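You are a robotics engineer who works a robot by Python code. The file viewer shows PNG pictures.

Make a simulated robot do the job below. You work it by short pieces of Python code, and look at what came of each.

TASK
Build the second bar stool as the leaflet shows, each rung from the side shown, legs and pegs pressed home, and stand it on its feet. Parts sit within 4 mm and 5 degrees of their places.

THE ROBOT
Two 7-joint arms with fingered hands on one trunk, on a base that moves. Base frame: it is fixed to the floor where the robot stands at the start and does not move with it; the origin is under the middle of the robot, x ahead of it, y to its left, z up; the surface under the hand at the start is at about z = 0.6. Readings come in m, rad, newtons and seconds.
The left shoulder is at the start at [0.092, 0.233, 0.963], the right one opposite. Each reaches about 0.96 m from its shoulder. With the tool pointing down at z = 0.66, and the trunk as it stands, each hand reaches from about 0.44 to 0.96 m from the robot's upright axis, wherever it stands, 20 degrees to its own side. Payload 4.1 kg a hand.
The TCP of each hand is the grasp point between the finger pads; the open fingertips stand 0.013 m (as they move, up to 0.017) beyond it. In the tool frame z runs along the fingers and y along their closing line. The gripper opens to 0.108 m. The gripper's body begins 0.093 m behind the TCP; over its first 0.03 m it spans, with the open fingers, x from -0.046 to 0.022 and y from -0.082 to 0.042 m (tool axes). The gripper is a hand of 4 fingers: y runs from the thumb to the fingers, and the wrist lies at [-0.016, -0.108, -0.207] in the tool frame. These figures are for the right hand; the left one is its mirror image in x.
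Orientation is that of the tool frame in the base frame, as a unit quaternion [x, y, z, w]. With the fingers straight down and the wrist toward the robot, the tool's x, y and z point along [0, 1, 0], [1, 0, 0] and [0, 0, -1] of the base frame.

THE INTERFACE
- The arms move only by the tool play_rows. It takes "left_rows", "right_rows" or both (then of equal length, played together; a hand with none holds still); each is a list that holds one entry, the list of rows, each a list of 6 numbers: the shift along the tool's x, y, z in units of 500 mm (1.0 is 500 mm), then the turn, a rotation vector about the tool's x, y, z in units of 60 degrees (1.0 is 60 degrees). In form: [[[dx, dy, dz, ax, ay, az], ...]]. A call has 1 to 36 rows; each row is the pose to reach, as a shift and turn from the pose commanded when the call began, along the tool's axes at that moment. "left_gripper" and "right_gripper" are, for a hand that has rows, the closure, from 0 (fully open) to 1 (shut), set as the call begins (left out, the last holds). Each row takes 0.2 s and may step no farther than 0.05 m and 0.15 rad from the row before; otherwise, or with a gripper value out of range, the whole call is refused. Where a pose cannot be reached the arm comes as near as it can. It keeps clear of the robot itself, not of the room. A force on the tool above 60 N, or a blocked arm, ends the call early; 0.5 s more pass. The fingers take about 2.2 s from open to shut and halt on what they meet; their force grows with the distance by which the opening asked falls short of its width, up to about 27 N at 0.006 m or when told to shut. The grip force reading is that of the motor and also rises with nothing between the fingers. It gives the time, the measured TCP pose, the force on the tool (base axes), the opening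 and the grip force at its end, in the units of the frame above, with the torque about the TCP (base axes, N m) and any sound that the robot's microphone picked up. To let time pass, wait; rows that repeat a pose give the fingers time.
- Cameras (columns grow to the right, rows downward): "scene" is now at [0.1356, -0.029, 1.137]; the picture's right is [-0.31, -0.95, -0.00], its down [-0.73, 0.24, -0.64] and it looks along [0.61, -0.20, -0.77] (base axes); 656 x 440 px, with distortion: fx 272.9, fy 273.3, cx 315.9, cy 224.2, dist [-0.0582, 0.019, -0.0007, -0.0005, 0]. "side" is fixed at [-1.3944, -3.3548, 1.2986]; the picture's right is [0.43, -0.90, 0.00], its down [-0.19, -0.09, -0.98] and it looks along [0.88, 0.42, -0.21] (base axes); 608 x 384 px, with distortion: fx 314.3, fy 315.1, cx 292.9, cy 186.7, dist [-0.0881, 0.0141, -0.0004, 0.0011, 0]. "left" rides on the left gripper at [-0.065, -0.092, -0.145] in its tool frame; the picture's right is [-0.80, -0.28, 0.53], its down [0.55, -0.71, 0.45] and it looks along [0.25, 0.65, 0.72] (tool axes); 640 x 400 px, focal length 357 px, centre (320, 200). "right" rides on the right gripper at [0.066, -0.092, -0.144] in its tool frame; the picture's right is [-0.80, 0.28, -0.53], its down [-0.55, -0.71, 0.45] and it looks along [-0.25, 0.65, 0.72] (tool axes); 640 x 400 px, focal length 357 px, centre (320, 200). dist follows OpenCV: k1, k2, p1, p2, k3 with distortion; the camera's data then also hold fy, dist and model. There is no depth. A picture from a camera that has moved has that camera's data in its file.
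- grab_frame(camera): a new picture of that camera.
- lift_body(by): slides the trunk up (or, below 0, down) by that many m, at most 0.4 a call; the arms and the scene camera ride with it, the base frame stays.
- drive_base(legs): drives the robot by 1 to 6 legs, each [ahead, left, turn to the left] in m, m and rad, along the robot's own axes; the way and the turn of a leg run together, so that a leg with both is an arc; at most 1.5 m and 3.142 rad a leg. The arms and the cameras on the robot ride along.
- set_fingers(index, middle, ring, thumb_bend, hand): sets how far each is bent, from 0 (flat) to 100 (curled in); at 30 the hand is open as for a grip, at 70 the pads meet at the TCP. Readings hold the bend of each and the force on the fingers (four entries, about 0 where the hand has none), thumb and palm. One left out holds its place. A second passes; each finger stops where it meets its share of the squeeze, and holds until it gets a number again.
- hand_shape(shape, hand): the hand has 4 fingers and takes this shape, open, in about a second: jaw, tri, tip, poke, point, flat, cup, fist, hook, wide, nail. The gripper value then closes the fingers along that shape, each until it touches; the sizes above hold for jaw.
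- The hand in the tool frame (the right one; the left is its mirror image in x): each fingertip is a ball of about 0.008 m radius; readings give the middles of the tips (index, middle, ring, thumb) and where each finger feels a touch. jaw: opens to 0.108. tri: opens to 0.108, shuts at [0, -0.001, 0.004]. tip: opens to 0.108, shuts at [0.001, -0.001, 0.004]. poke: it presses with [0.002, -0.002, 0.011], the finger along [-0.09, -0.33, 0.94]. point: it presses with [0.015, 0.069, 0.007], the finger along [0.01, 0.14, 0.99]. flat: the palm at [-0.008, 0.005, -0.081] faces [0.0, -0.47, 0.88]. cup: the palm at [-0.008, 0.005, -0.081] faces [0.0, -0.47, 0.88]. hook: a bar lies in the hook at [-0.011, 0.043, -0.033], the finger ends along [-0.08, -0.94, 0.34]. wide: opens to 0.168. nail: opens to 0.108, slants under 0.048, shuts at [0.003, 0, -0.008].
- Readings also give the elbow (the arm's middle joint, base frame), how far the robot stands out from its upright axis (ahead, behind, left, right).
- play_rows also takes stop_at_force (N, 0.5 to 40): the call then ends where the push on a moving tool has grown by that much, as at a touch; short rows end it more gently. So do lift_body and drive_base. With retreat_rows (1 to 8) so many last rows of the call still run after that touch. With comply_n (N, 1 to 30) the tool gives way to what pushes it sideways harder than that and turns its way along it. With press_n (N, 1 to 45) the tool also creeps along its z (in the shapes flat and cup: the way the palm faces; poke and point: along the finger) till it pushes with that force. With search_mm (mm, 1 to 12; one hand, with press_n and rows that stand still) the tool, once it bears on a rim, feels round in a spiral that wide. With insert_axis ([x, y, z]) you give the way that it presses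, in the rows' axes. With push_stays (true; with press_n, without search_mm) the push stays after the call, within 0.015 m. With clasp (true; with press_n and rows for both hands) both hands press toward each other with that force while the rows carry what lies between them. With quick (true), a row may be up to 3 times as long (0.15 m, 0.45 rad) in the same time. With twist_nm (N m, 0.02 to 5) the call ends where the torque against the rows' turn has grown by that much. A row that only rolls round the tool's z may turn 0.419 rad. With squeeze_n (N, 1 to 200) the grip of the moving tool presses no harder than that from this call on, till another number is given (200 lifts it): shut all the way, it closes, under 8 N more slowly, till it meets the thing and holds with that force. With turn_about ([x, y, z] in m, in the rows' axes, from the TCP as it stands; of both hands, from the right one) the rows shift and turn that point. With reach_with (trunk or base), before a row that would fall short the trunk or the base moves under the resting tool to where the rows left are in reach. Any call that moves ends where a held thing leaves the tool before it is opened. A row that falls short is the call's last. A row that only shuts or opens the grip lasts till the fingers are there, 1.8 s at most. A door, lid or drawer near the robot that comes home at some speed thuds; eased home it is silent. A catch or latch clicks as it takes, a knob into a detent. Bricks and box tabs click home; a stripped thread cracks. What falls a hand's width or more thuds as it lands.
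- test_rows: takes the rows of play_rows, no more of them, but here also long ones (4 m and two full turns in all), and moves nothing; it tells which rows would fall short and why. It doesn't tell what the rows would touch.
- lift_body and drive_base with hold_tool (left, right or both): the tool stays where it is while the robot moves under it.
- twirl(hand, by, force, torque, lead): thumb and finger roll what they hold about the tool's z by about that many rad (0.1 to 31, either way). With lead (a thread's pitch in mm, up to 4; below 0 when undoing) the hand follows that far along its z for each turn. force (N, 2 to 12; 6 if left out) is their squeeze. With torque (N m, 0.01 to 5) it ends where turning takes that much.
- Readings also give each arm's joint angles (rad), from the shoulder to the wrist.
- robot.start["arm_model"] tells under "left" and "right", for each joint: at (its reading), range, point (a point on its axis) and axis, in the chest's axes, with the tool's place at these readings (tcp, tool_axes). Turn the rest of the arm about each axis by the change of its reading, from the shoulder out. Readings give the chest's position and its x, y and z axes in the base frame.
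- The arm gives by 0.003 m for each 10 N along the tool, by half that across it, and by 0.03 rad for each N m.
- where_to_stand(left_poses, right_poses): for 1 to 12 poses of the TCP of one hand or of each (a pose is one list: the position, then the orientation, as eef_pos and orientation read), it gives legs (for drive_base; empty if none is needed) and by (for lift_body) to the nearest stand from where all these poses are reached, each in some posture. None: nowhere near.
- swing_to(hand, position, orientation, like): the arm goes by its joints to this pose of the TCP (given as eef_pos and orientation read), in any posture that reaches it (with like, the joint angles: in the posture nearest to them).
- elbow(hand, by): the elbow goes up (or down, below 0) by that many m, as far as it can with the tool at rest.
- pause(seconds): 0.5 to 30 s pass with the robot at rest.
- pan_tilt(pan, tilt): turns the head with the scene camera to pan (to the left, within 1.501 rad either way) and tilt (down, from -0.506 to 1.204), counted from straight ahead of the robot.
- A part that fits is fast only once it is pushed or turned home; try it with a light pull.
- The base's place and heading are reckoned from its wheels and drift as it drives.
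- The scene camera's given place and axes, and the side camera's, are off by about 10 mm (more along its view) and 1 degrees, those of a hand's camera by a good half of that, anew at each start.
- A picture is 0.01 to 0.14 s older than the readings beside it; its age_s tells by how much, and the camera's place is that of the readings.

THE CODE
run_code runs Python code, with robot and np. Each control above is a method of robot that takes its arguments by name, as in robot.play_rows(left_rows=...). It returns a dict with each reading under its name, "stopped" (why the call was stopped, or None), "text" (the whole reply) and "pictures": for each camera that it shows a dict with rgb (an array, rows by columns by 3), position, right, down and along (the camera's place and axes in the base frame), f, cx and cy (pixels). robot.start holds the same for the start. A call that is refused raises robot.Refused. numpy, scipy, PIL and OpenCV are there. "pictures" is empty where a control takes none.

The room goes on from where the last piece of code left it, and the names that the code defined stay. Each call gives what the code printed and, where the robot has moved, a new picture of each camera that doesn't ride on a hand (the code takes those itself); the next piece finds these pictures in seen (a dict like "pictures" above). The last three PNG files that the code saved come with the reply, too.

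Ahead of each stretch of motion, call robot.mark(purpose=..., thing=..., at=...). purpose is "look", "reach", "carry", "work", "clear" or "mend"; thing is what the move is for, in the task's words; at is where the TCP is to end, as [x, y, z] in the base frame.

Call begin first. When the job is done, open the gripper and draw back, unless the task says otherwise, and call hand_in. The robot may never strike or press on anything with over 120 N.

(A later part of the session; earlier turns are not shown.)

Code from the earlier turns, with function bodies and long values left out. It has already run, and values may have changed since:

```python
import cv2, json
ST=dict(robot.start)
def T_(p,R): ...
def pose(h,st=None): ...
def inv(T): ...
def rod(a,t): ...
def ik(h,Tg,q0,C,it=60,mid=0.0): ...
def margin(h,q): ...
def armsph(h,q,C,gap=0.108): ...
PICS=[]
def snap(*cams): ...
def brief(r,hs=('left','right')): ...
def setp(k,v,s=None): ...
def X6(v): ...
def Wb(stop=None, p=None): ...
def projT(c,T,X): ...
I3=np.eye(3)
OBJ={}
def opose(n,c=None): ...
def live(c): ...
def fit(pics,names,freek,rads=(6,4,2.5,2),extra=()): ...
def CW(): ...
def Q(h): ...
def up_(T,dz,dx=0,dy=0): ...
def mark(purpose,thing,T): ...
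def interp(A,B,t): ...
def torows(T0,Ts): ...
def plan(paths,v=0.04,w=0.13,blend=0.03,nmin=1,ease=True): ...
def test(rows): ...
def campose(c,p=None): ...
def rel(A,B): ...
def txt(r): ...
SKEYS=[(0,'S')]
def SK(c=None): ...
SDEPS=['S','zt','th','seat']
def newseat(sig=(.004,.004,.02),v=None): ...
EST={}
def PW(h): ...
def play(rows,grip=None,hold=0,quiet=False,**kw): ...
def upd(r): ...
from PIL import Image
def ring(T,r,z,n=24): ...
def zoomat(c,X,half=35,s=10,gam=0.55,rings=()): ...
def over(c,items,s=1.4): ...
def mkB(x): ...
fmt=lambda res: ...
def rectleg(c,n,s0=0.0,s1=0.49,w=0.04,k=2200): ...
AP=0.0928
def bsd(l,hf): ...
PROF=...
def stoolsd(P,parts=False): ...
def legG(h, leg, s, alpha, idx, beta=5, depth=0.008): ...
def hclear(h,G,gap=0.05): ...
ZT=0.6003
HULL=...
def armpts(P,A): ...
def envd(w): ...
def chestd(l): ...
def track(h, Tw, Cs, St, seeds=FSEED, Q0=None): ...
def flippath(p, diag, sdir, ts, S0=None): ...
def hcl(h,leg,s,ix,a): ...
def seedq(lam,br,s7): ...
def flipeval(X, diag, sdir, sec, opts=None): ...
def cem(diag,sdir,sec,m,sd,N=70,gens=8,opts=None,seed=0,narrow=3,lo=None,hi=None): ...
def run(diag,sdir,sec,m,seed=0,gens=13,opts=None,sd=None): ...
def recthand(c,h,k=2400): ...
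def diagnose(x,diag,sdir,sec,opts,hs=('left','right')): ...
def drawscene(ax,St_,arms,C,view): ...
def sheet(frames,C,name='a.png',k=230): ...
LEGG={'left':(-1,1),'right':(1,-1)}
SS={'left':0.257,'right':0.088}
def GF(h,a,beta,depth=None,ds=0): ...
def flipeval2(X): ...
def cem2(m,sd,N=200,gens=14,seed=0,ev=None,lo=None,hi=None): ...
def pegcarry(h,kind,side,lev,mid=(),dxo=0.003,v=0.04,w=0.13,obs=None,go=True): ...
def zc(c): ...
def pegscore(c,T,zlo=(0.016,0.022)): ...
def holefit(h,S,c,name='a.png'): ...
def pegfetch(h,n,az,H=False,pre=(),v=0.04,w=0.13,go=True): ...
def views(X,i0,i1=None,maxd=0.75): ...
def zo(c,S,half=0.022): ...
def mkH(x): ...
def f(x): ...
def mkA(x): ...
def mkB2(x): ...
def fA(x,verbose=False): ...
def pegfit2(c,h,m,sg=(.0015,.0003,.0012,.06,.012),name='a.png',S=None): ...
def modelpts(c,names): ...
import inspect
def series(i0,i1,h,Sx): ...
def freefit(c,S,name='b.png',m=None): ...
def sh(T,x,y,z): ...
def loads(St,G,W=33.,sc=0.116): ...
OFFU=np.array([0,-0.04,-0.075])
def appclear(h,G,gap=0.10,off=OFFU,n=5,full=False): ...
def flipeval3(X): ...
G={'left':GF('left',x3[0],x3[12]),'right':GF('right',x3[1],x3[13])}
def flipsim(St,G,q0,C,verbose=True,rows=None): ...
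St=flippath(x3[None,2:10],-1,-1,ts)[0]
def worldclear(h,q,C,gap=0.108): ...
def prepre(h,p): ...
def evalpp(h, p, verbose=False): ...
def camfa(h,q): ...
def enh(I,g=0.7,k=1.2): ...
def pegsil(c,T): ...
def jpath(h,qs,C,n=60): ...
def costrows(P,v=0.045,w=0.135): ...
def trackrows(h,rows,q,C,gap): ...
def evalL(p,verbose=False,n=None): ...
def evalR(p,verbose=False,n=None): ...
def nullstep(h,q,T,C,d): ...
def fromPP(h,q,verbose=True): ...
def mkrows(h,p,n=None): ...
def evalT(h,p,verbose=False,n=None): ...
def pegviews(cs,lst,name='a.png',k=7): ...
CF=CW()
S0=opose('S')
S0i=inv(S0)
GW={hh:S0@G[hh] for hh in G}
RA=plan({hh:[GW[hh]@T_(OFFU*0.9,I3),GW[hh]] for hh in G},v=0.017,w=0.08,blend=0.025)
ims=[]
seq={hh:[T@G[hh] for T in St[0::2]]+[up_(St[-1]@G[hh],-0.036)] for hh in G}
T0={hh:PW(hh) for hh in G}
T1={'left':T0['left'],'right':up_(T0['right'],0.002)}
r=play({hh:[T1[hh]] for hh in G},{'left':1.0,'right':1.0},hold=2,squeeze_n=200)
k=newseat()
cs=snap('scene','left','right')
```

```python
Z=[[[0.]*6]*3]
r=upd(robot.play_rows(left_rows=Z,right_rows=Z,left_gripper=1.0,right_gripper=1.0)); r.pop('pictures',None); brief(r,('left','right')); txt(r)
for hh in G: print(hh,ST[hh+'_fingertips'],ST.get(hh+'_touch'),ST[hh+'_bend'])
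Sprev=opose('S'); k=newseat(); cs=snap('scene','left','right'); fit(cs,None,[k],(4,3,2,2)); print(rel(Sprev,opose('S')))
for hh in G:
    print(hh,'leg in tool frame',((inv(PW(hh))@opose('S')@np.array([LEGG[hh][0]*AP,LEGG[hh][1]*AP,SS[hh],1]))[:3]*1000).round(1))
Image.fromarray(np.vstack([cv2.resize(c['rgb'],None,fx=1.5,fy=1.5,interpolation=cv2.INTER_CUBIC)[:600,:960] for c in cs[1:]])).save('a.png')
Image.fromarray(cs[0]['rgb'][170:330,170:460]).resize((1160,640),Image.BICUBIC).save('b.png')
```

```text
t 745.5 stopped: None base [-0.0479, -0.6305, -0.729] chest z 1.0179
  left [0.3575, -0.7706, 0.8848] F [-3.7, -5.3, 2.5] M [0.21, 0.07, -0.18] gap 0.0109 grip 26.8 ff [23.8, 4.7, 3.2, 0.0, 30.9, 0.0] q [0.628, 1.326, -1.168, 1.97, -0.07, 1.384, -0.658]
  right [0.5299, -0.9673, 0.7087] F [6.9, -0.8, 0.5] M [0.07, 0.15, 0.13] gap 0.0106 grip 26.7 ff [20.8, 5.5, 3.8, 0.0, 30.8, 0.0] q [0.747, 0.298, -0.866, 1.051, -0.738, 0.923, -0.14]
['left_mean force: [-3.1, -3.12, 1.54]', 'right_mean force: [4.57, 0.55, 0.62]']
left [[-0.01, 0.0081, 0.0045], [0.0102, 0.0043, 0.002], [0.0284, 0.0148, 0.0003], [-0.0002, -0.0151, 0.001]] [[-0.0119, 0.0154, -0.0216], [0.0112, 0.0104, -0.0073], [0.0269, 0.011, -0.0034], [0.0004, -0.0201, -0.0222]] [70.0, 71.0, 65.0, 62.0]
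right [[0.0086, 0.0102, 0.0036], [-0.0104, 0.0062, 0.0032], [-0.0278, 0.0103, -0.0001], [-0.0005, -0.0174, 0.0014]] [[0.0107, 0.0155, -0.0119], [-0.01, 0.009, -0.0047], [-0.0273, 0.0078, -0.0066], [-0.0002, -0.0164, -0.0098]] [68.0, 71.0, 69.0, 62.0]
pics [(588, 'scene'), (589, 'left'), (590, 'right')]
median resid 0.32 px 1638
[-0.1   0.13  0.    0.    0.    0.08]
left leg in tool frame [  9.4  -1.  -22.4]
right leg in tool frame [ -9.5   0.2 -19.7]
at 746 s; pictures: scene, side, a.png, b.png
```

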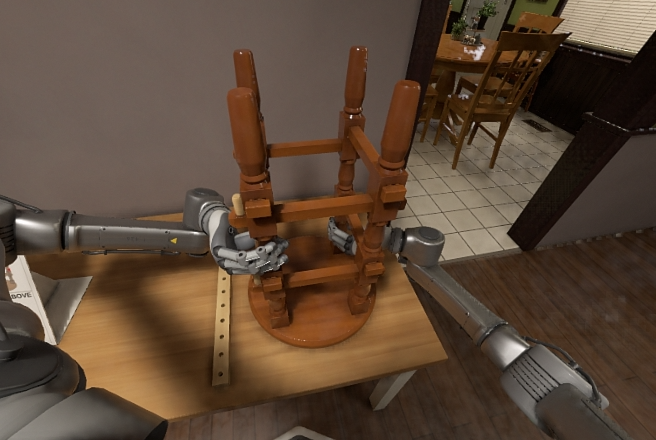

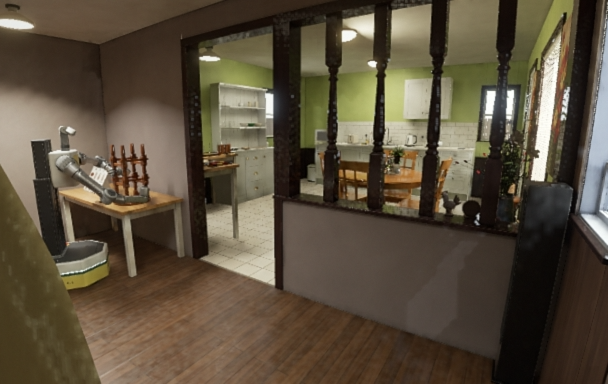

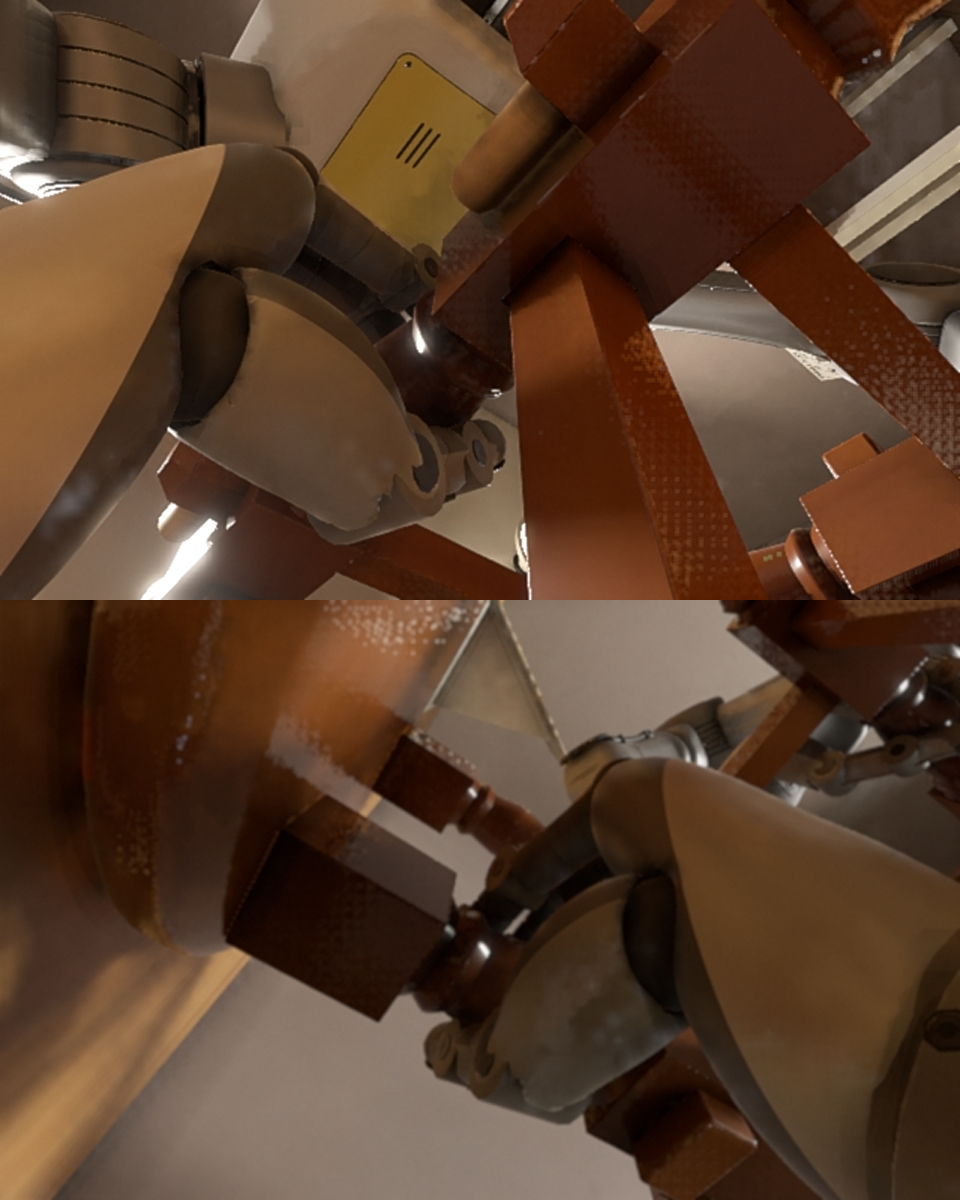

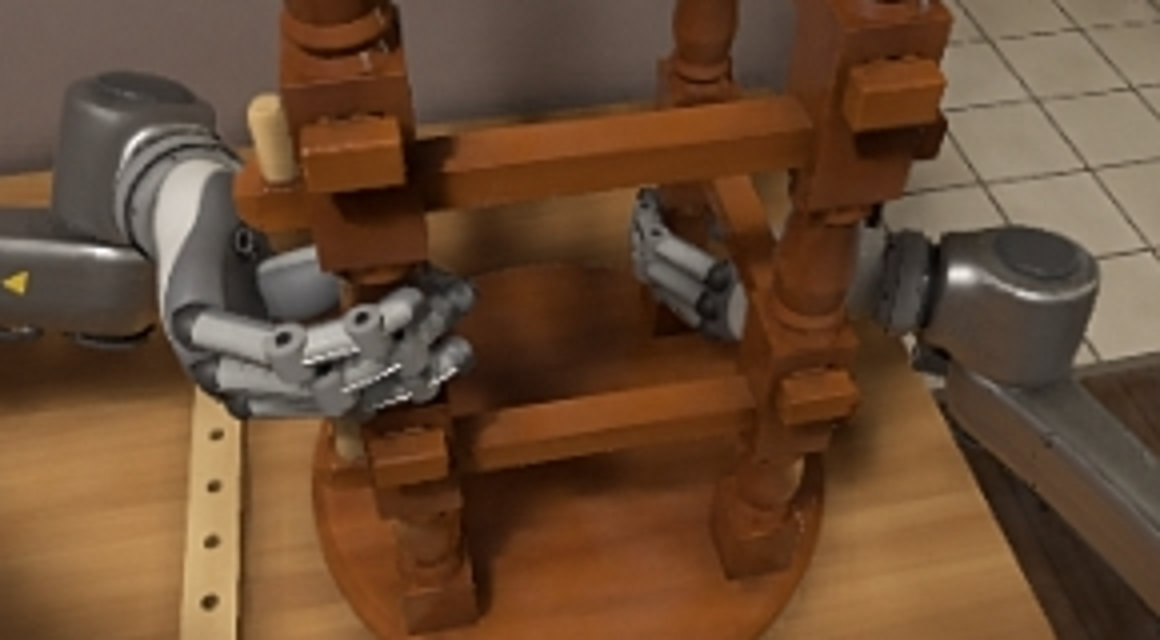

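```python
import json
def cmdposes():
    out={}; P={}
    for j,row in enumerate(([0,0,0,0,0,0],[1.6,0,0,0,0,0],[0,1.6,0,0,0,0],[0,0,1.6,0,0,0],[-1.6,0,0,0,0,0],[0,-1.6,0,0,0,0],[0,0,-1.6,0,0,0])):
        r=robot.test_rows(left_rows=[[row]],right_rows=[[row]])
        if j==1: print(r['text'][:700])
        for hh in('left','right'):
            l=[l for l in r['text'].split('\n') if l.startswith(hh+' fingertips')][0]; P[hh,j]=np.array(json.loads(l.split('): ')[1]))
    for hh in('left','right'):
        R=np.stack([(P[hh,1+k]-P[hh,4+k]).mean(0)/1.6 for k in range(3)],1); U,s,Vt=np.linalg.svd(R); R=U@Vt
        p=(np.mean([P[hh,j] for j in range(7)],0)-np.array(ST[hh+'_fingertips'])@R.T).mean(0); out[hh]=T_(p,R); print(hh,s.round(4),'measured vs commanded',rel(out[hh],pose(hh)))
    return out
CM=cmdposes()
```

```text
left hand would fall short: row 1 (row 1: joint 6 at its end (1 is at the shoulder); short by 0.049 m and 0.0 rad; the last pose is in reach with the trunk moved by 0.15 m; with reach_with the robot looks for a place from which the rows are in reach)
right hand would fall short: row 1 (row 1: joint 3 at its end (1 is at the shoulder); short by 0.608 m and 0.0 rad; no clear posture reaches the last pose from here; with reach_with the robot looks for a place from which the rows are in reach)
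left fingertips at the last pose, as now bent (base frame): [[0.461, -0.601, 1.649], [0.469, -0.598, 1.668], [0.463, -0.586, 1.685], [0.483, -0.609, 1.658]]
right fingertips at the last pose, as now bent (
left [1.0002 0.9998 0.9998] measured vs commanded [ 0.16 -1.56  3.55 -0.05 -0.25 -0.39]
right [1.0001 1.     0.9999] measured vs commanded [ 1.26 -0.36  2.07  0.01  0.36  0.26]
at 746 s; pictures: scene, side
```

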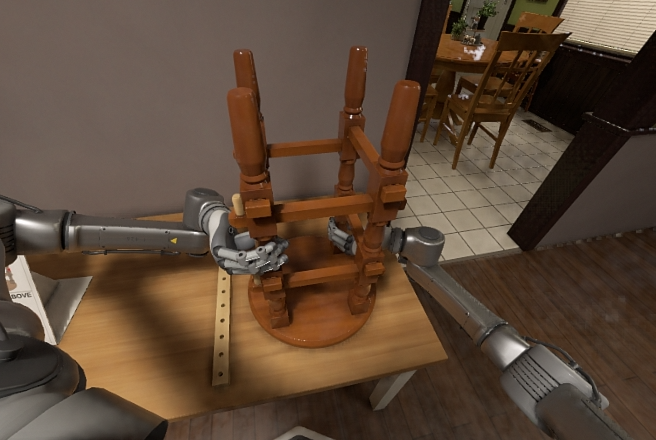

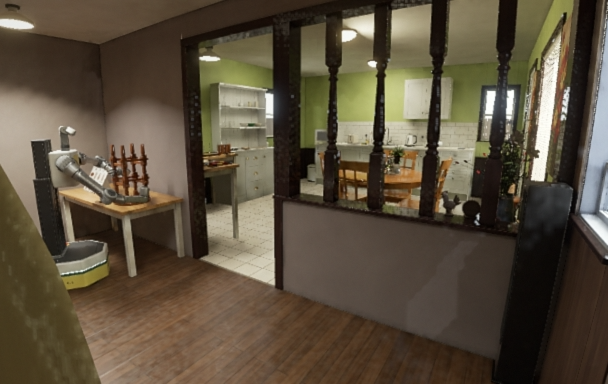

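```python
print(live(cs[0]),live(cs[1])); print(SKEYS[-3:])
```

```text
['T', 'LF', 'S', 'SP', 'L+1+1', 'L+1-1', 'L-1+1', 'L-1-1', 'L+0', 'H+0', 'H-0', 'L-0', 'PL-0', 'PH-0', 'PL+0', 'PH+0', 'L+1', 'H-1', 'H+1', 'L-1', 'PL-1', 'PL+1', 'PH+1', 'PH-1'] ['T', 'LF', 'S', 'SP', 'L+1+1', 'L+1-1', 'L-1+1', 'L-1-1', 'L+0', 'H+0', 'H-0', 'L-0', 'PL-0', 'PH-0', 'PL+0', 'PH+0', 'L+1', 'H-1', 'H+1', 'L-1', 'PL-1', 'PL+1', 'PH+1', 'PH-1']
[(199, 'S202'), (585, 'S585'), (588, 'S588')]
at 746 s; pictures: none, as the robot has not moved
```

```python
SBASE={}
def Sfn(p,c=None):
    k=SK(c); v=p[k]
    if k in SBASE: return SBASE[k]@T_([0,0,0.172],I3)@X6(v)@T_([0,0,-0.172],I3)
    return T_([v[0],v[1],p['zt'][0]+p['th'][0]],rod([0,0,1],v[2]))
OBJ['S']['fn']=lambda p,c=None:Sfn(p,c)
def stoolsnap(guess,sig=(.005,)*3+(.03,)*3,rads=(6,4,3,2,2),cams=('scene','left','right')):
    k='S%d'%len(PICS); SBASE[k]=guess.copy(); setp(k,np.zeros(6),sig); SKEYS.append((len(PICS),k)); SDEPS.append(k)
    cs=snap(*cams); fit(cs,None,[k],rads); return cs,opose('S')
S0=opose('S'); S0i=inv(S0); WB=Wb(); WBi=inv(WB); GC={hh:S0i@WB@CM[hh] for hh in G}; GM={hh:S0i@PW(hh) for hh in G}; SC=[S0.copy()]
def playS(Ss,hold=0,**kw):
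    Ss=list(Ss)+[Ss[-1]]*hold; assert len(Ss)<=36; rows={hh:[WBi@T@GC[hh] for T in Ss] for hh in G}
    r=upd(robot.play_rows(**{hh+'_rows':[torows(CM[hh],rows[hh])] for hh in G},**kw)); r.pop('pictures',None); EST.clear(); brief(r,('left','right')); txt(r)
    if not r['stopped']:
        for hh in G: CM[hh]=rows[hh][-1]; print('  ',hh,'measured - commanded (world mm)',((WB@pose(hh))[:3,3]*1000-(WB@CM[hh])[:3,3]*1000).round(1),rel(CM[hh],pose(hh))[3:])
        SC[0]=Ss[-1]
    return r
def gripstate(Sx):
    for hh in G:
        l=(inv(PW(hh))@Sx@np.array([LEGG[hh][0]*AP,LEGG[hh][1]*AP,SS[hh],1]))[:3]; print('  ',hh,'leg in tool',(l*1000).round(1),'turn',rel(GM[hh],inv(Sx)@PW(hh))[3:],'tips y',[t[1] for t in ST[hh+'_fingertips']],'touch',ST.get(hh+'_touch'))
def guessS():
    Ts=[WB@pose(hh)@inv(GM[hh]) for hh in G]; return interp(Ts[0]@T_([0,0,.172],I3),Ts[1]@T_([0,0,.172],I3),0.5)@T_([0,0,-.172],I3)
def show3(cs,name='a.png'):
    Image.fromarray(np.vstack([cv2.resize(c['rgb'],None,fx=1.5,fy=1.5,interpolation=cv2.INTER_CUBIC)[:600,:960] for c in cs[1:]])).save(name)
mark('carry','stool',up_(PW('left'),0.016))
r=playS([up_(S0,z) for z in(0.003,0.006,0.009,0.012,0.0145,0.016)],hold=2)
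cs,Sx=stoolsnap(guessS()); print(rel(S0,Sx)); gripstate(Sx); show3(cs)
```

```text
t 747.6 stopped: None base [-0.0479, -0.6305, -0.729] chest z 1.0182
  left [0.3578, -0.7686, 0.8976] F [-2.0, -1.0, -12.7] M [-0.23, 0.4, -0.03] gap 0.0039 grip 26.6 ff [22.7, 0.1, 0.0, 0.0, 20.2, 0.0] q [0.628, 1.34, -1.148, 1.993, -0.049, 1.382, -0.653]
  right [0.5303, -0.9685, 0.7241] F [0.3, 1.1, -16.3] M [0.2, -0.3, -0.09] gap 0.01 grip 26.9 ff [22.7, 0.6, 2.7, 0.0, 24.0, 0.0] q [0.747, 0.314, -0.857, 1.094, -0.74, 0.906, -0.119]
['left_mean force: [-2.07, 0.11, -12.95]', 'right_mean force: [0.07, 0.5, -16.44]']
   left measured - commanded (world mm) [ 0.  -1.7 -2.1] [ 0.13  0.73 -0.6 ]
   right measured - commanded (world mm) [ 2.6 -0.5 -2. ] [ 0.26 -0.53  0.23]
pics [(591, 'scene'), (592, 'left'), (593, 'right')]
median resid 0.62 px 917
[-0.38 -1.84 12.62 -0.48  0.19 -0.24]
   left leg in tool [ 10.2  -1.2 -19.9] turn [ 0.33  0.62 -0.06] tips y [0.0025, -0.0021, 0.0069, -0.0068] touch [[-0.0107, 0.0163, -0.037], None, None, [-0.0005, -0.0169, -0.0337]]
   right leg in tool [ -8.2  -0.6 -20.5] turn [-0.06 -1.16  0.16] tips y [0.0088, 0.0008, 0.005, -0.0082] touch [[0.0116, 0.0181, -0.0211], [-0.0094, 0.018, -0.0207], [-0.0285, 0.0187, -0.0219], [0.0004, -0.015, -0.022]]
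at 748 s; pictures: scene, side, a.png
```

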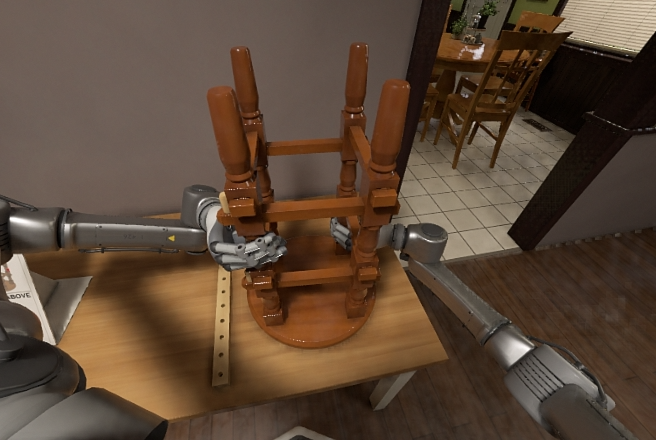

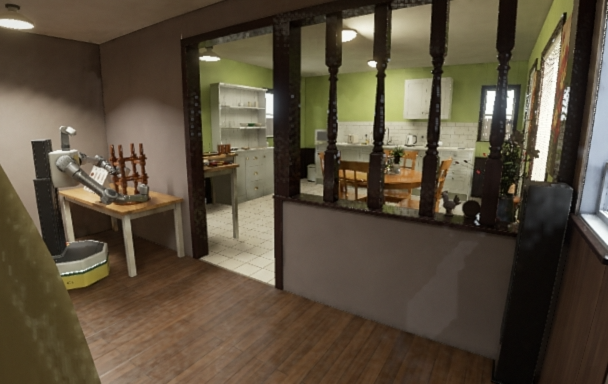

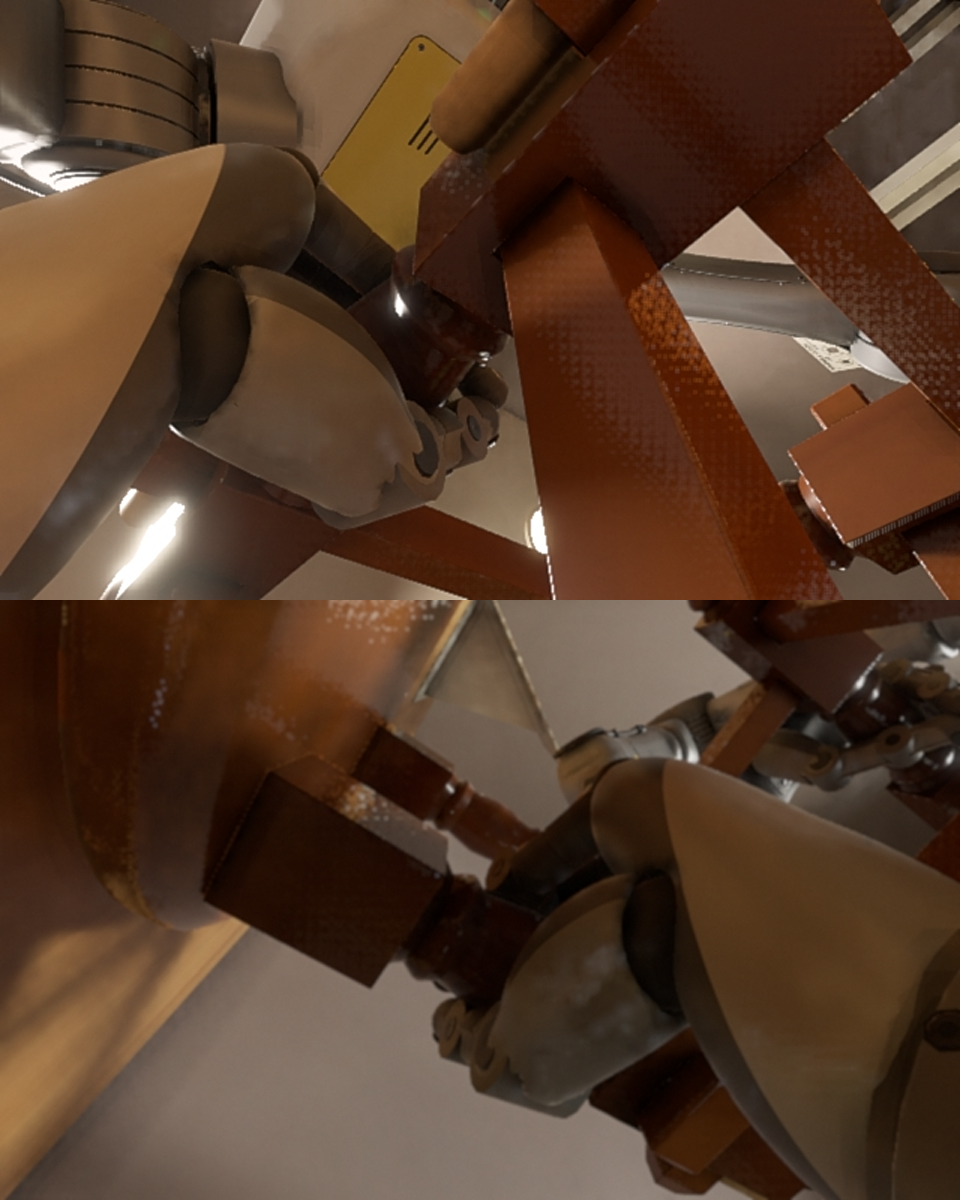

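```python
from scipy.optimize import least_squares
def refit(cs,guess,rads=(5,3,2.5,2,2),sig=(.005,)*3+(.03,)*3):
    k=SK(); SBASE[k]=guess.copy(); setp(k,np.zeros(6),sig)
    for c in cs: setp('pic%d'%c['id'],np.zeros(6),[.0007]*3+[.0018]*3)
    fit(cs,None,[k],rads); return opose('S')
def drawS(c,Sx,s=2.0):
    P=[]
    for a in(-1,1):
        for b in(-1,1):
            P.append(ring(Sx@T_([a*AP,b*AP,0.48],I3),0.014,0))
            for z0,z1 in((0,.049),(.1267,.212),(.3014,.3868)):
                for z in(z0,z1):
                    t=np.linspace(-1,1,7)*0.0197; e=np.r_[np.c_[t,0*t-.0197],np.c_[t,0*t+.0197],np.c_[0*t-.0197,t],np.c_[0*t+.0197,t]]; P.append(np.c_[e+[a*AP,b*AP],0*e[:,0]+z]@Sx[:3,:3].T+Sx[:3,3])
    a=np.linspace(0,2*np.pi,90); P.append(np.c_[.165*np.cos(a),.165*np.sin(a),0*a-0.016]@Sx[:3,:3].T+Sx[:3,3])
    return over(c,[(np.vstack(P),(0,255,0))],s)
c=cs[0]; Tc=campose(c); g0=guessS()
obs={(-1,1):(220,92),(1,1):(240,50),(1,-1):(359,46),(-1,-1):(398,86)}
def res(v):
    Sx=g0@T_([0,0,.172],I3)@X6(v)@T_([0,0,-.172],I3); X=np.array([[a*AP,b*AP,0.48,1] for a,b in obs])@Sx.T; r=((projT(c,Tc,X[:,:3])-np.array(list(obs.values())))/2).ravel(); e=[]
    for hh,(y,z) in(('left',(-0.0003,-0.035)),('right',(0.0015,-0.0215))):
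        l=(inv(PW(hh))@Sx@np.array([LEGG[hh][0]*AP,LEGG[hh][1]*AP,SS[hh],1]))[:3]; e+=[(l[1]-y)/0.002,(l[2]-z)/0.003,(l[0]-0.0095*(1 if hh=='left' else -1))/0.004]
    return np.r_[r,e]
o=least_squares(res,np.zeros(6)); print(o.x.round(4),o.fun.round(1)); g1=g0@T_([0,0,.172],I3)@X6(o.x)@T_([0,0,-.172],I3)
Sx=refit(cs,g1); print(rel(S0,Sx)); gripstate(Sx); hw=HULL@Sx[:3,:3].T+Sx[:3,3]; print('lowest',hw[:,2].min()-ZT)
Image.fromarray(drawS(cs[0],Sx,2.6)[60:960,400:1200]).save('a.png'); Image.fromarray(np.vstack([drawS(c,Sx,1.5) for c in cs[1:]])).save('b.png')
```

```text
[-0.      0.0082  0.0044 -0.0039 -0.008  -0.0747] [ 1.2  0.9 -0.6 -0.2 -0.4  0.2 -0.7  0.5 -0.9  0.4  2.1  0.5 -1.1 -1.2]
median resid 0.77 px 1072
[ 1.77  6.47 16.76 -0.29 -0.41 -4.26]
   left leg in tool [ 18.3  -1.6 -34.1] turn [4.33 0.98 0.35] tips y [0.0025, -0.0021, 0.0069, -0.0068] touch [[-0.0107, 0.0163, -0.037], None, None, [-0.0005, -0.0169, -0.0337]]
   right leg in tool [-13.6   2.4 -25. ] turn [-4.01 -0.5  -0.08] tips y [0.0088, 0.0008, 0.005, -0.0082] touch [[0.0116, 0.0181, -0.0211], [-0.0094, 0.018, -0.0207], [-0.0285, 0.0187, -0.0219], [0.0004, -0.015, -0.022]]
lowest 0.014946611040269286
at 748 s; pictures: a.png, b.png
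```

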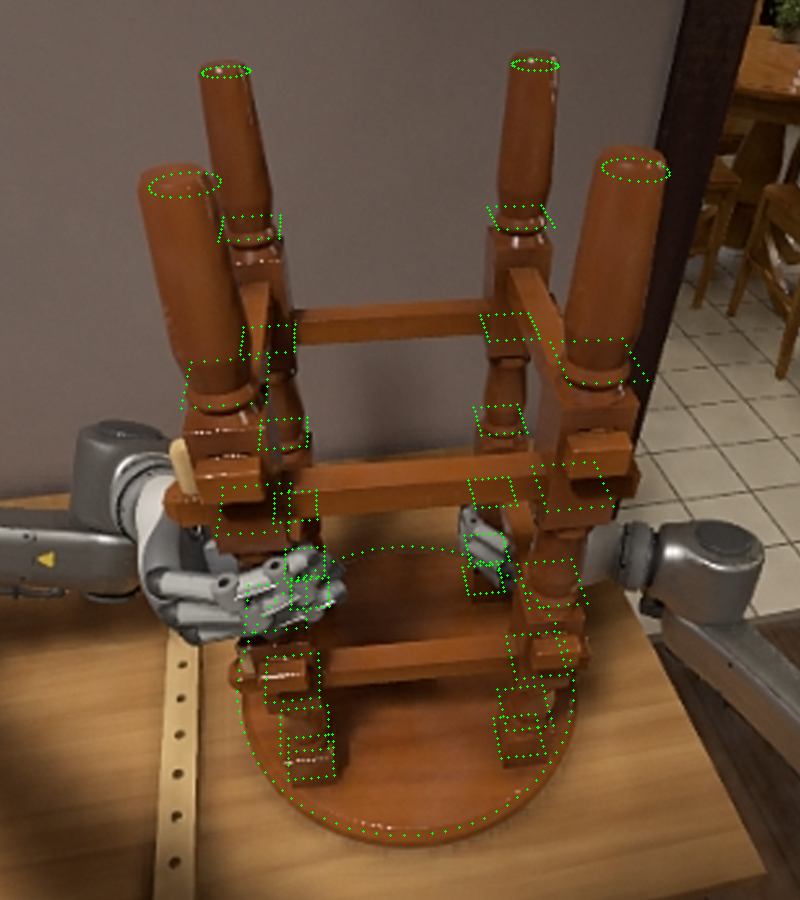

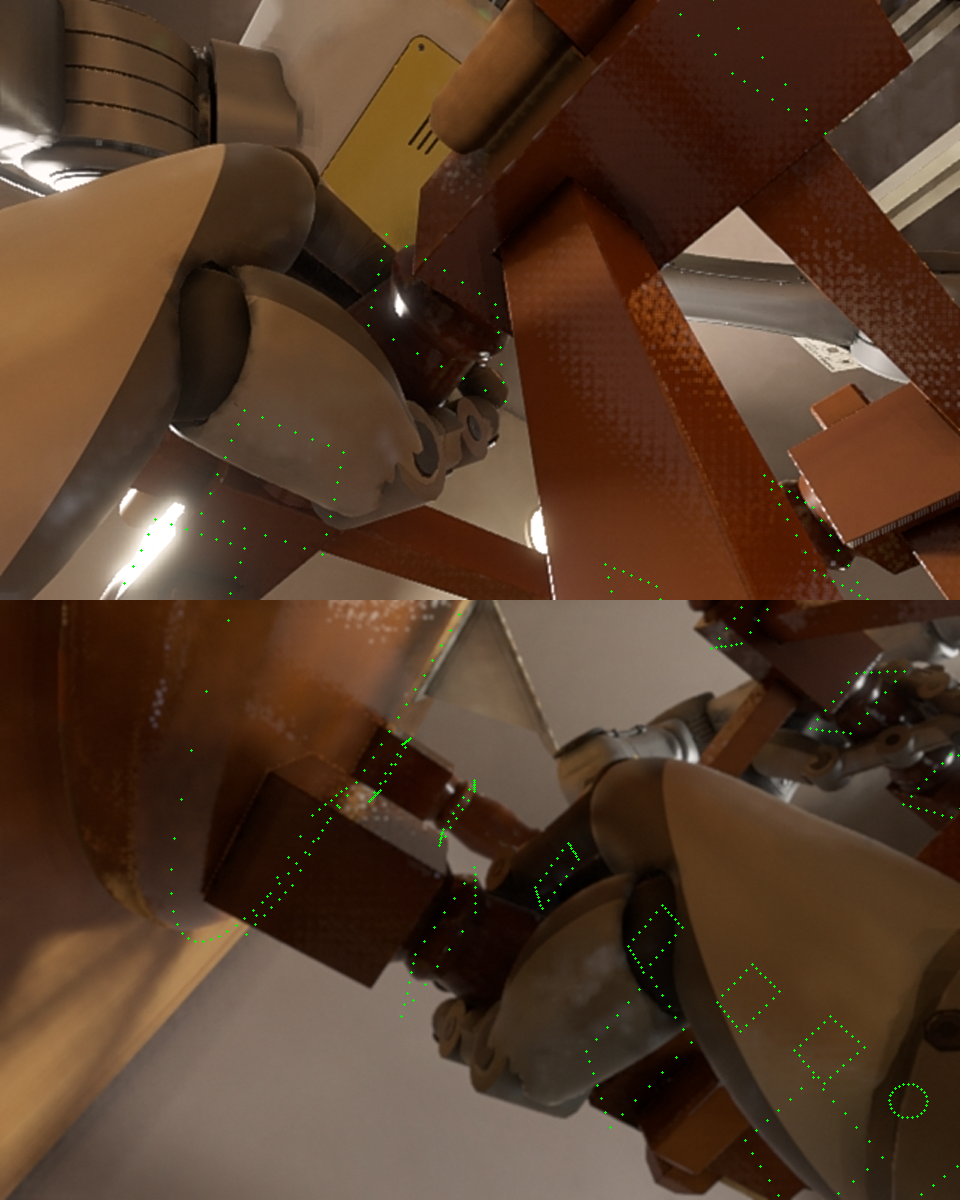

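```python
VX=[]
for a in(-1,1):
    for b in(-1,1):
        for z in(0,.049,.1267,.212,.3014,.3868):
            for u_ in(-1,1):
                for v_ in(-1,1): VX.append([a*AP+u_*.0197,b*AP+v_*.0197,z])
VX=np.array(VX)
def nearv(c,Sx,uv):
    Tc=campose(c); X=VX@Sx[:3,:3].T+Sx[:3,3]; ok=((X-Tc[:3,3])@Tc[:3,2])>0.02; u=projT(c,Tc,X); d=np.linalg.norm(u-uv,axis=1)+1e3*~ok; i=d.argmin(); return VX[i],d[i]
cor=[]
for ci,pairs in((1,[((868,143),(911,60)),((437,308),(414,275)),((800,500),(790,452)),((444,248),(421,190))]),(2,[((227,342),(204,292)),((378,420),(373,388)),((456,275),(446,240)),((443,230),(445,176))])):
    for p0,p1 in pairs:
        v,d=nearv(PICS[588+ci],S0,np.array(p0)/1.5-0.5); print(ci,v.round(4),round(d,1))
        if d<4: cor.append((ci,v,np.array(p1)/1.5-0.5))
for c in cs: setp('pic%d'%c['id'],np.zeros(6),[.0007]*3+[.0018]*3)
def res(v):
    Sx=g1@T_([0,0,.172],I3)@X6(v)@T_([0,0,-.172],I3); return np.concatenate([projT(cs[ci],campose(cs[ci]),(Sx@np.r_[X,1])[None,:3])[0]-uv for ci,X,uv in cor])
o=least_squares(res,np.zeros(6),loss='soft_l1',f_scale=2); print(o.x.round(4),o.fun.round(1)); g2=g1@T_([0,0,.172],I3)@X6(o.x)@T_([0,0,-.172],I3)
Sx=refit(cs,g2); print(rel(S0,Sx)); gripstate(Sx); hw=HULL@Sx[:3,:3].T+Sx[:3,3]; print('lowest',hw[:,2].min()-ZT)
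Image.fromarray(np.hstack([drawS(PICS[588],S0,2.6)[60:960,400:1200],drawS(cs[0],Sx,2.6)[60:960,400:1200]])).save('a.png'); Image.fromarray(np.vstack([drawS(c,Sx,1.5) for c in cs[1:]])).save('b.png')
```

```text
1 [-0.0731  0.0731  0.1267] 2.4
1 [-0.0731  0.1125  0.212 ] 6.1
1 [-0.1125 -0.0731  0.212 ] 1.8
1 [-0.1125  0.1125  0.212 ] 7.6
2 [ 0.1125 -0.1125  0.    ] 1.2
2 [ 0.1125 -0.1125  0.049 ] 1.3
2 [ 0.0731 -0.0731  0.049 ] 2.5
2 [0.1125 0.0731 0.049 ] 3.0
[-0.0189 -0.0072 -0.0201 -0.0778  0.0163  0.1203] [ -0.4  -0.5   7.2   3.9  -0.3   4.4   0.8  -3.8   5.1 -12.8 -14.2   3.4]
median resid 0.70 px 936
[-19.11 -13.42  -2.46  -5.     0.71   1.84]
   left leg in tool [-12.4  19.8 -21.7] turn [-1.3  -3.77 -1.77] tips y [0.0025, -0.0021, 0.0069, -0.0068] touch [[-0.0107, 0.0163, -0.037], None, None, [-0.0005, -0.0169, -0.0337]]
   right leg in tool [  1.6   4.4 -33.7] turn [ 1.82 -3.6   4.36] tips y [0.0088, 0.0008, 0.005, -0.0082] touch [[0.0116, 0.0181, -0.0211], [-0.0094, 0.018, -0.0207], [-0.0285, 0.0187, -0.0219], [0.0004, -0.015, -0.022]]
lowest -0.01705829492234401
at 748 s; pictures: a.png, b.png
```

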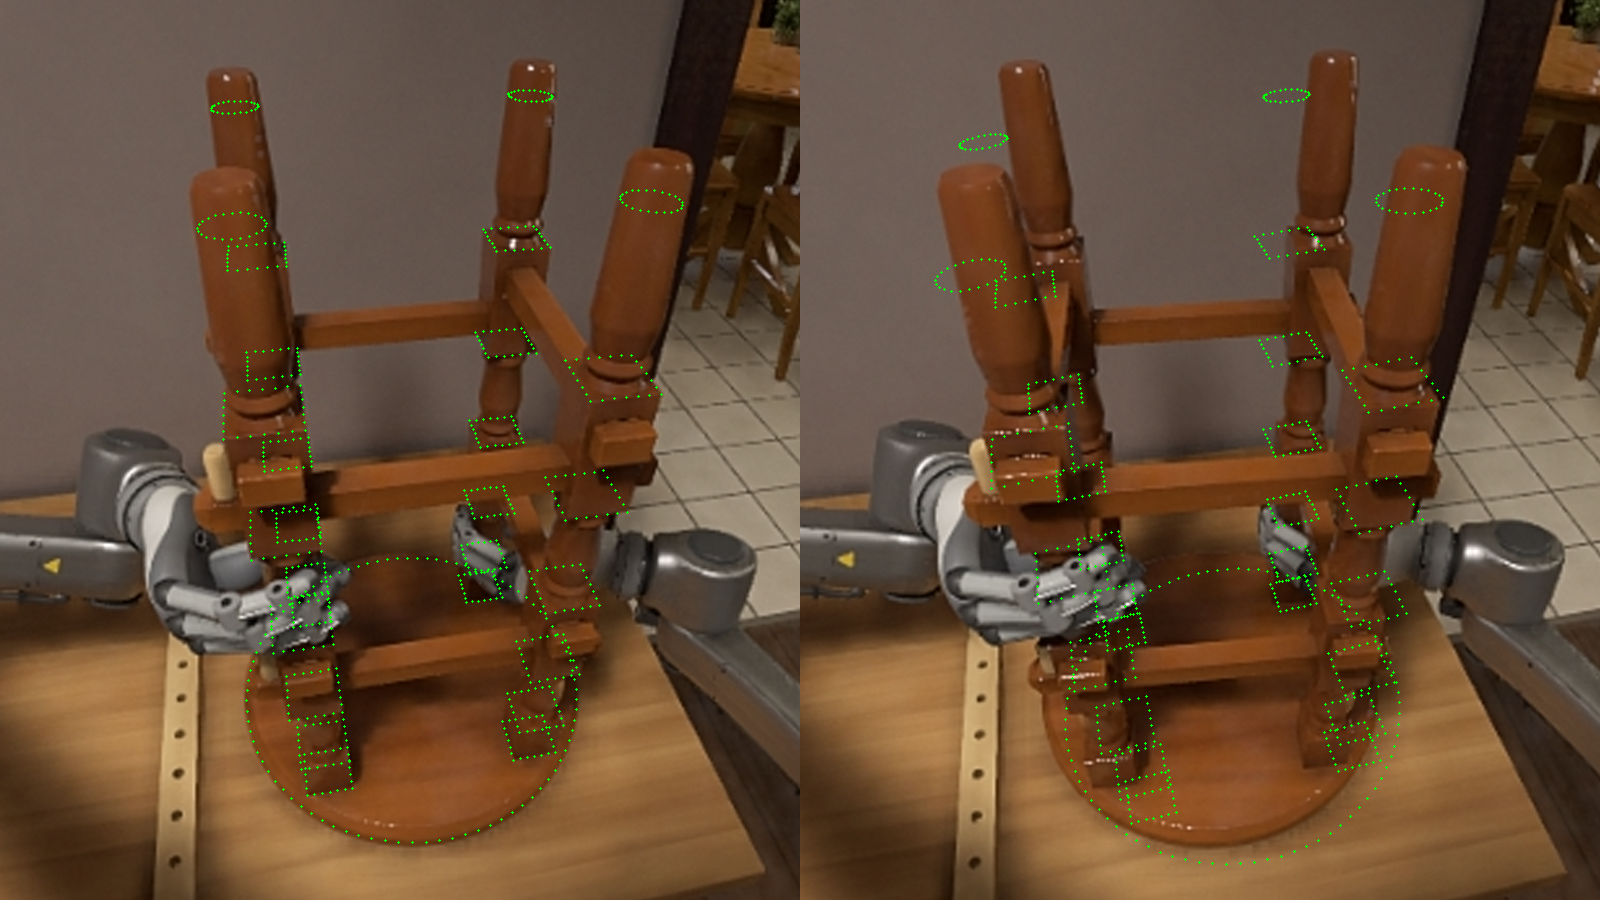

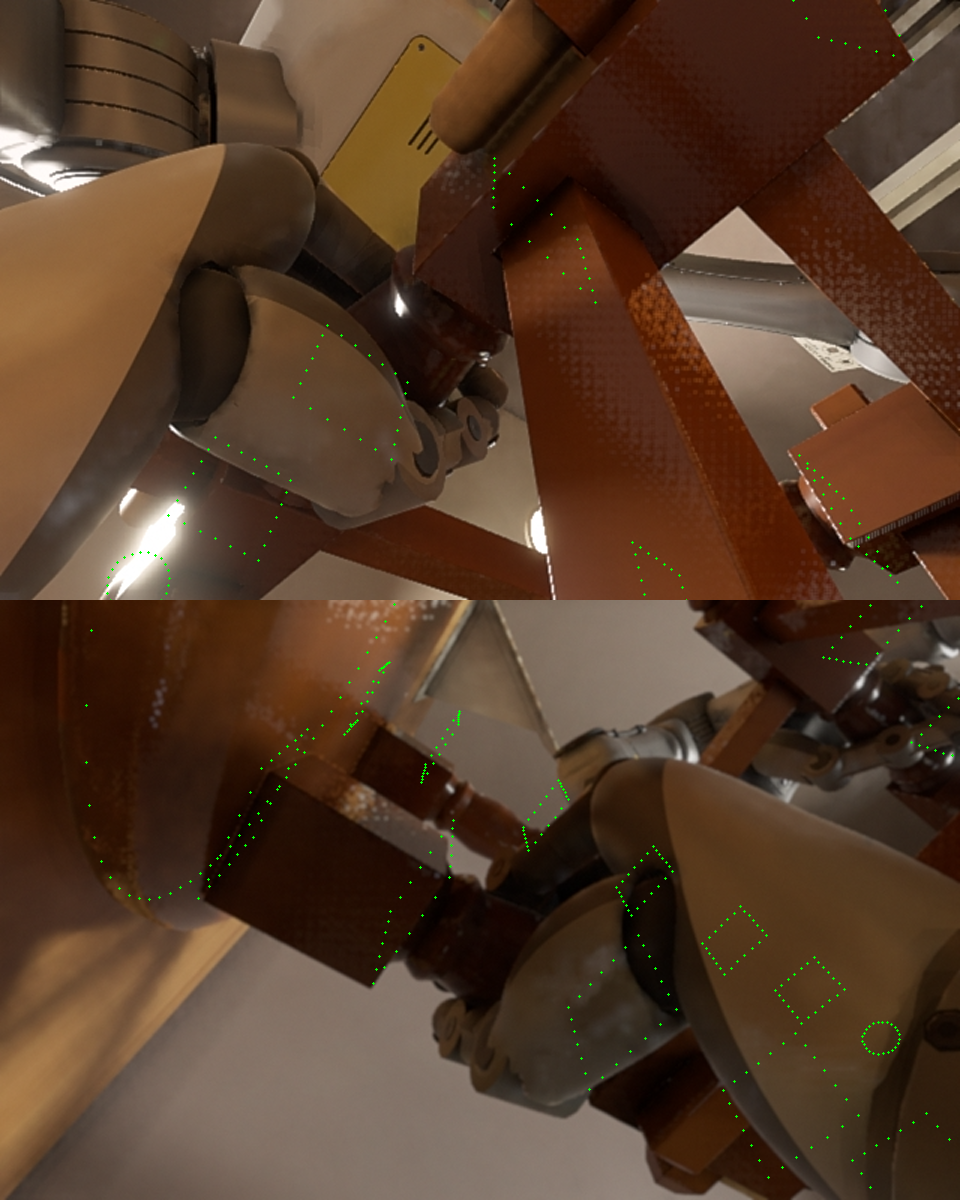

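```python
print(HULL.round(3)[-12:],len(HULL))
ims=[]
for i,(a,b) in((577,(-1,1)),(575,(1,-1)),(588,(-1,-1)),(588,(1,-1))):
    c=PICS[i]; Sc_=opose('S',c); X=(Sc_@np.array([a*AP,b*AP,0.485,1]))[:3]; d=np.linalg.norm(campose(c)[:3,3]-X); R=int(0.04*c['f']/d)
    I=enh(zoomat(c,X,R,8,0.5,[(ring(Sc_@T_([a*AP,b*AP,z],I3),0.0145,0),col) for z,col in((0.48,(0,255,0)),(0.49,(0,255,255)),(0.50,(255,255,0)))]),0.8,1.0); ims.append(np.array(Image.fromarray(I).resize((600,600),Image.BICUBIC)))
Image.fromarray(np.vstack([np.hstack(ims[:2]),np.hstack(ims[2:])])).save('a.png')
```

```text
[[ 0.117 -0.117 -0.032]
 [ 0.117 -0.117  0.   ]
 [ 0.152 -0.063 -0.032]
 [ 0.152 -0.063  0.   ]
 [-0.105 -0.105  0.48 ]
 [-0.105  0.105  0.48 ]
 [ 0.105 -0.105  0.48 ]
 [ 0.105  0.105  0.48 ]
 [-0.123 -0.123  0.39 ]
 [-0.123  0.123  0.39 ]
 [ 0.123 -0.123  0.39 ]
 [ 0.123  0.123  0.39 ]] 40
at 748 s; pictures: a.png
```

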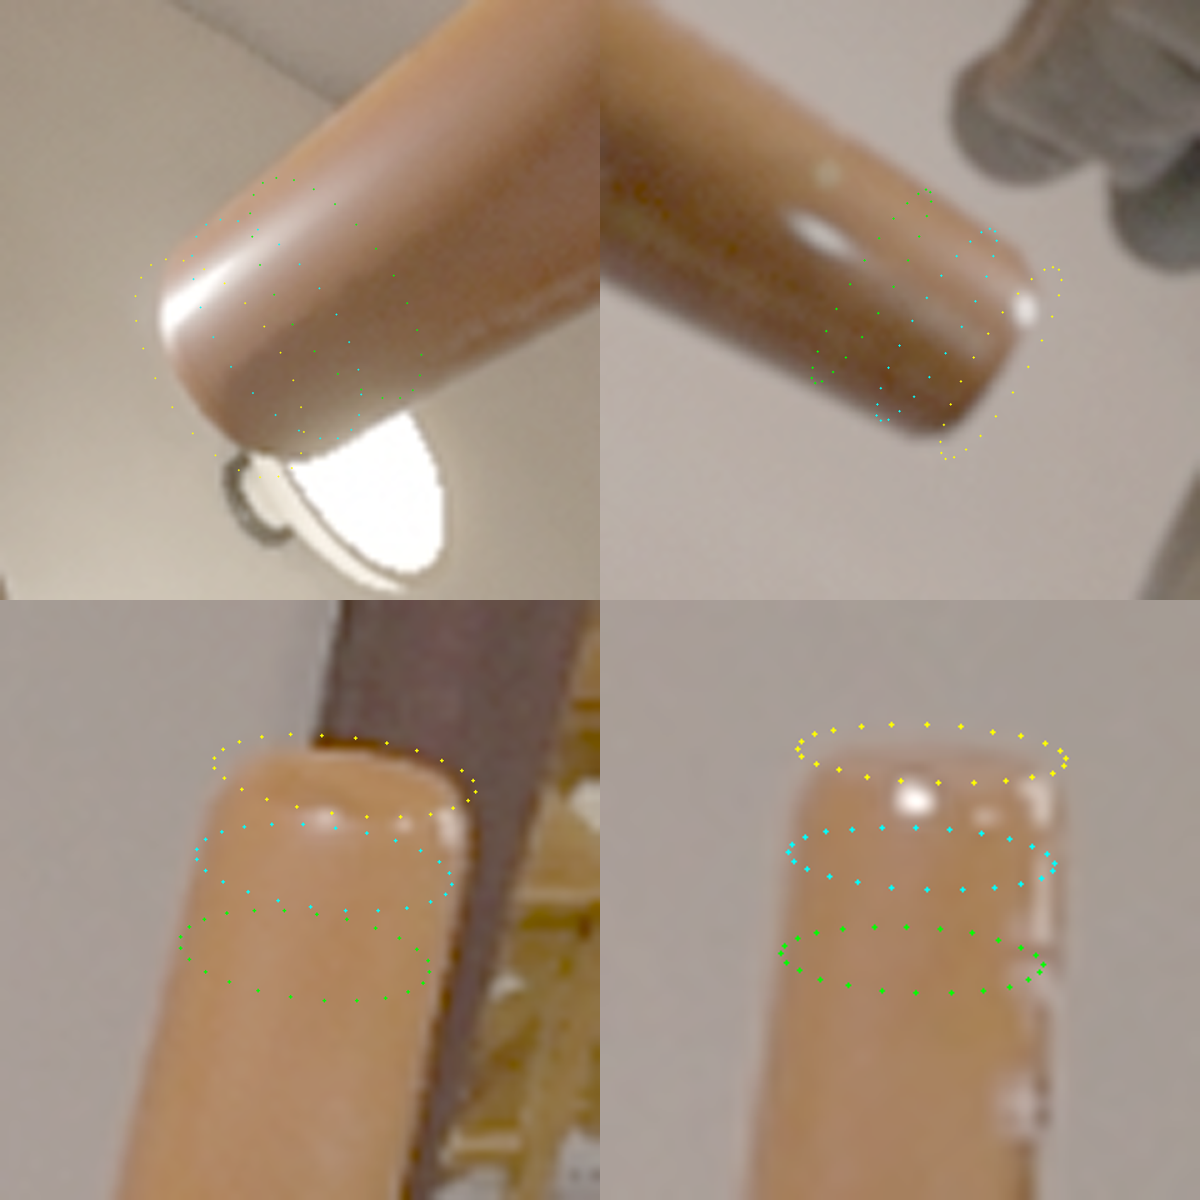

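```python
LL=0.4985; HULL[HULL[:,2]>0.47,2]=LL; PROF[-1,0]=LL
src=inspect.getsource(stoolsd).replace('np.abs(z-0.24)-0.24','np.abs(z-LL/2)-LL/2'); exec(src)
def drawS(c,Sx,s=2.0):
    P=[]
    for a in(-1,1):
        for b in(-1,1):
            P.append(ring(Sx@T_([a*AP,b*AP,LL],I3),0.0125,0))
            for z0,z1 in((0,.049),(.1267,.212),(.3014,.3868)):
                for z in(z0,z1):
                    t=np.linspace(-1,1,7)*0.0197; e=np.r_[np.c_[t,0*t-.0197],np.c_[t,0*t+.0197],np.c_[0*t-.0197,t],np.c_[0*t+.0197,t]]; P.append(np.c_[e+[a*AP,b*AP],0*e[:,0]+z]@Sx[:3,:3].T+Sx[:3,3])
    a=np.linspace(0,2*np.pi,90); P.append(np.c_[.165*np.cos(a),.165*np.sin(a),0*a-0.016]@Sx[:3,:3].T+Sx[:3,3])
    return over(c,[(np.vstack(P),(0,255,0))],s)
for c in cs: setp('pic%d'%c['id'],np.zeros(6),[.0007]*3+[.0018]*3)
c=cs[0]; Tc=campose(c); cv=lambda x,y:((x+400)/2.6-.5,(y+60)/2.6-.5)
# feet tops: shift seen between the two pictures, added to where the model puts them before
d={(-1,1):(972-800-226,180-182),(1,1):(1022-800-231,68-75),(1,-1):(1334-800-533,58-66),(-1,-1):(1433-800-660,159-161)}
obs={k_:projT(PICS[588],campose(PICS[588]),(S0@np.array([k_[0]*AP,k_[1]*AP,LL,1]))[None,:3])[0]+np.array(v)/2.6 for k_,v in d.items()}
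def res(v):
    Sx=g0@T_([0,0,.172],I3)@X6(v)@T_([0,0,-.172],I3); X=np.array([[a*AP,b*AP,LL,1] for a,b in obs])@Sx.T; r=((projT(c,Tc,X[:,:3])-np.array(list(obs.values())))/0.8).ravel(); e=[]
    for hh,(y,z) in(('left',(-0.0003,-0.035)),('right',(0.0015,-0.0215))):
        l=(inv(PW(hh))@Sx@np.array([LEGG[hh][0]*AP,LEGG[hh][1]*AP,SS[hh],1]))[:3]; e+=[(l[1]-y)/0.002,(l[2]-z)/0.003]
    for ci,X,uv in cor:
        if ci==2 and X[1]<-0.1 or (ci==1 and X[2]<0.13): e+=list((projT(cs[ci],campose(cs[ci]),(Sx@np.r_[X,1])[None,:3])[0]-uv)/3)
    return np.r_[r,e]
o=least_squares(res,np.zeros(6)); print(o.x.round(4),o.fun.round(1)); g1=g0@T_([0,0,.172],I3)@X6(o.x)@T_([0,0,-.172],I3)
Sx=refit(cs,g1); print(rel(S0,Sx)); gripstate(Sx); hw=HULL@Sx[:3,:3].T+Sx[:3,3]; print('lowest',hw[:,2].min()-ZT)
Image.fromarray(drawS(cs[0],Sx,2.6)[60:960,400:1200]).save('a.png'); Image.fromarray(np.vstack([drawS(c,Sx,1.5) for c in cs[1:]])).save('b.png')
```

```text
[-0.0037  0.0072 -0.0103 -0.0129 -0.002  -0.0859] [ 0.4 -0.2 -0.   0.4 -0.2  0.7 -0.8  1.   0.1 -1.   0.7 -2.5 -1.5  0.6 -0.7  2.  -1.2  0.1]
median resid 0.31 px 1661
[-1.8   3.04  3.05 -1.07 -0.21 -4.99]
   left leg in tool [  3.4  -0.4 -37.7] turn [5.11 0.28 0.51] tips y [0.0025, -0.0021, 0.0069, -0.0068] touch [[-0.0107, 0.0163, -0.037], None, None, [-0.0005, -0.0169, -0.0337]]
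   right leg in tool [ -0.1   3.2 -29.2] turn [-4.86 -1.08  0.74] tips y [0.0088, 0.0008, 0.005, -0.0082] touch [[0.0116, 0.0181, -0.0211], [-0.0094, 0.018, -0.0207], [-0.0285, 0.0187, -0.0219], [0.0004, -0.015, -0.022]]
lowest -0.00043330374090366774
at 748 s; pictures: a.png, b.png
```

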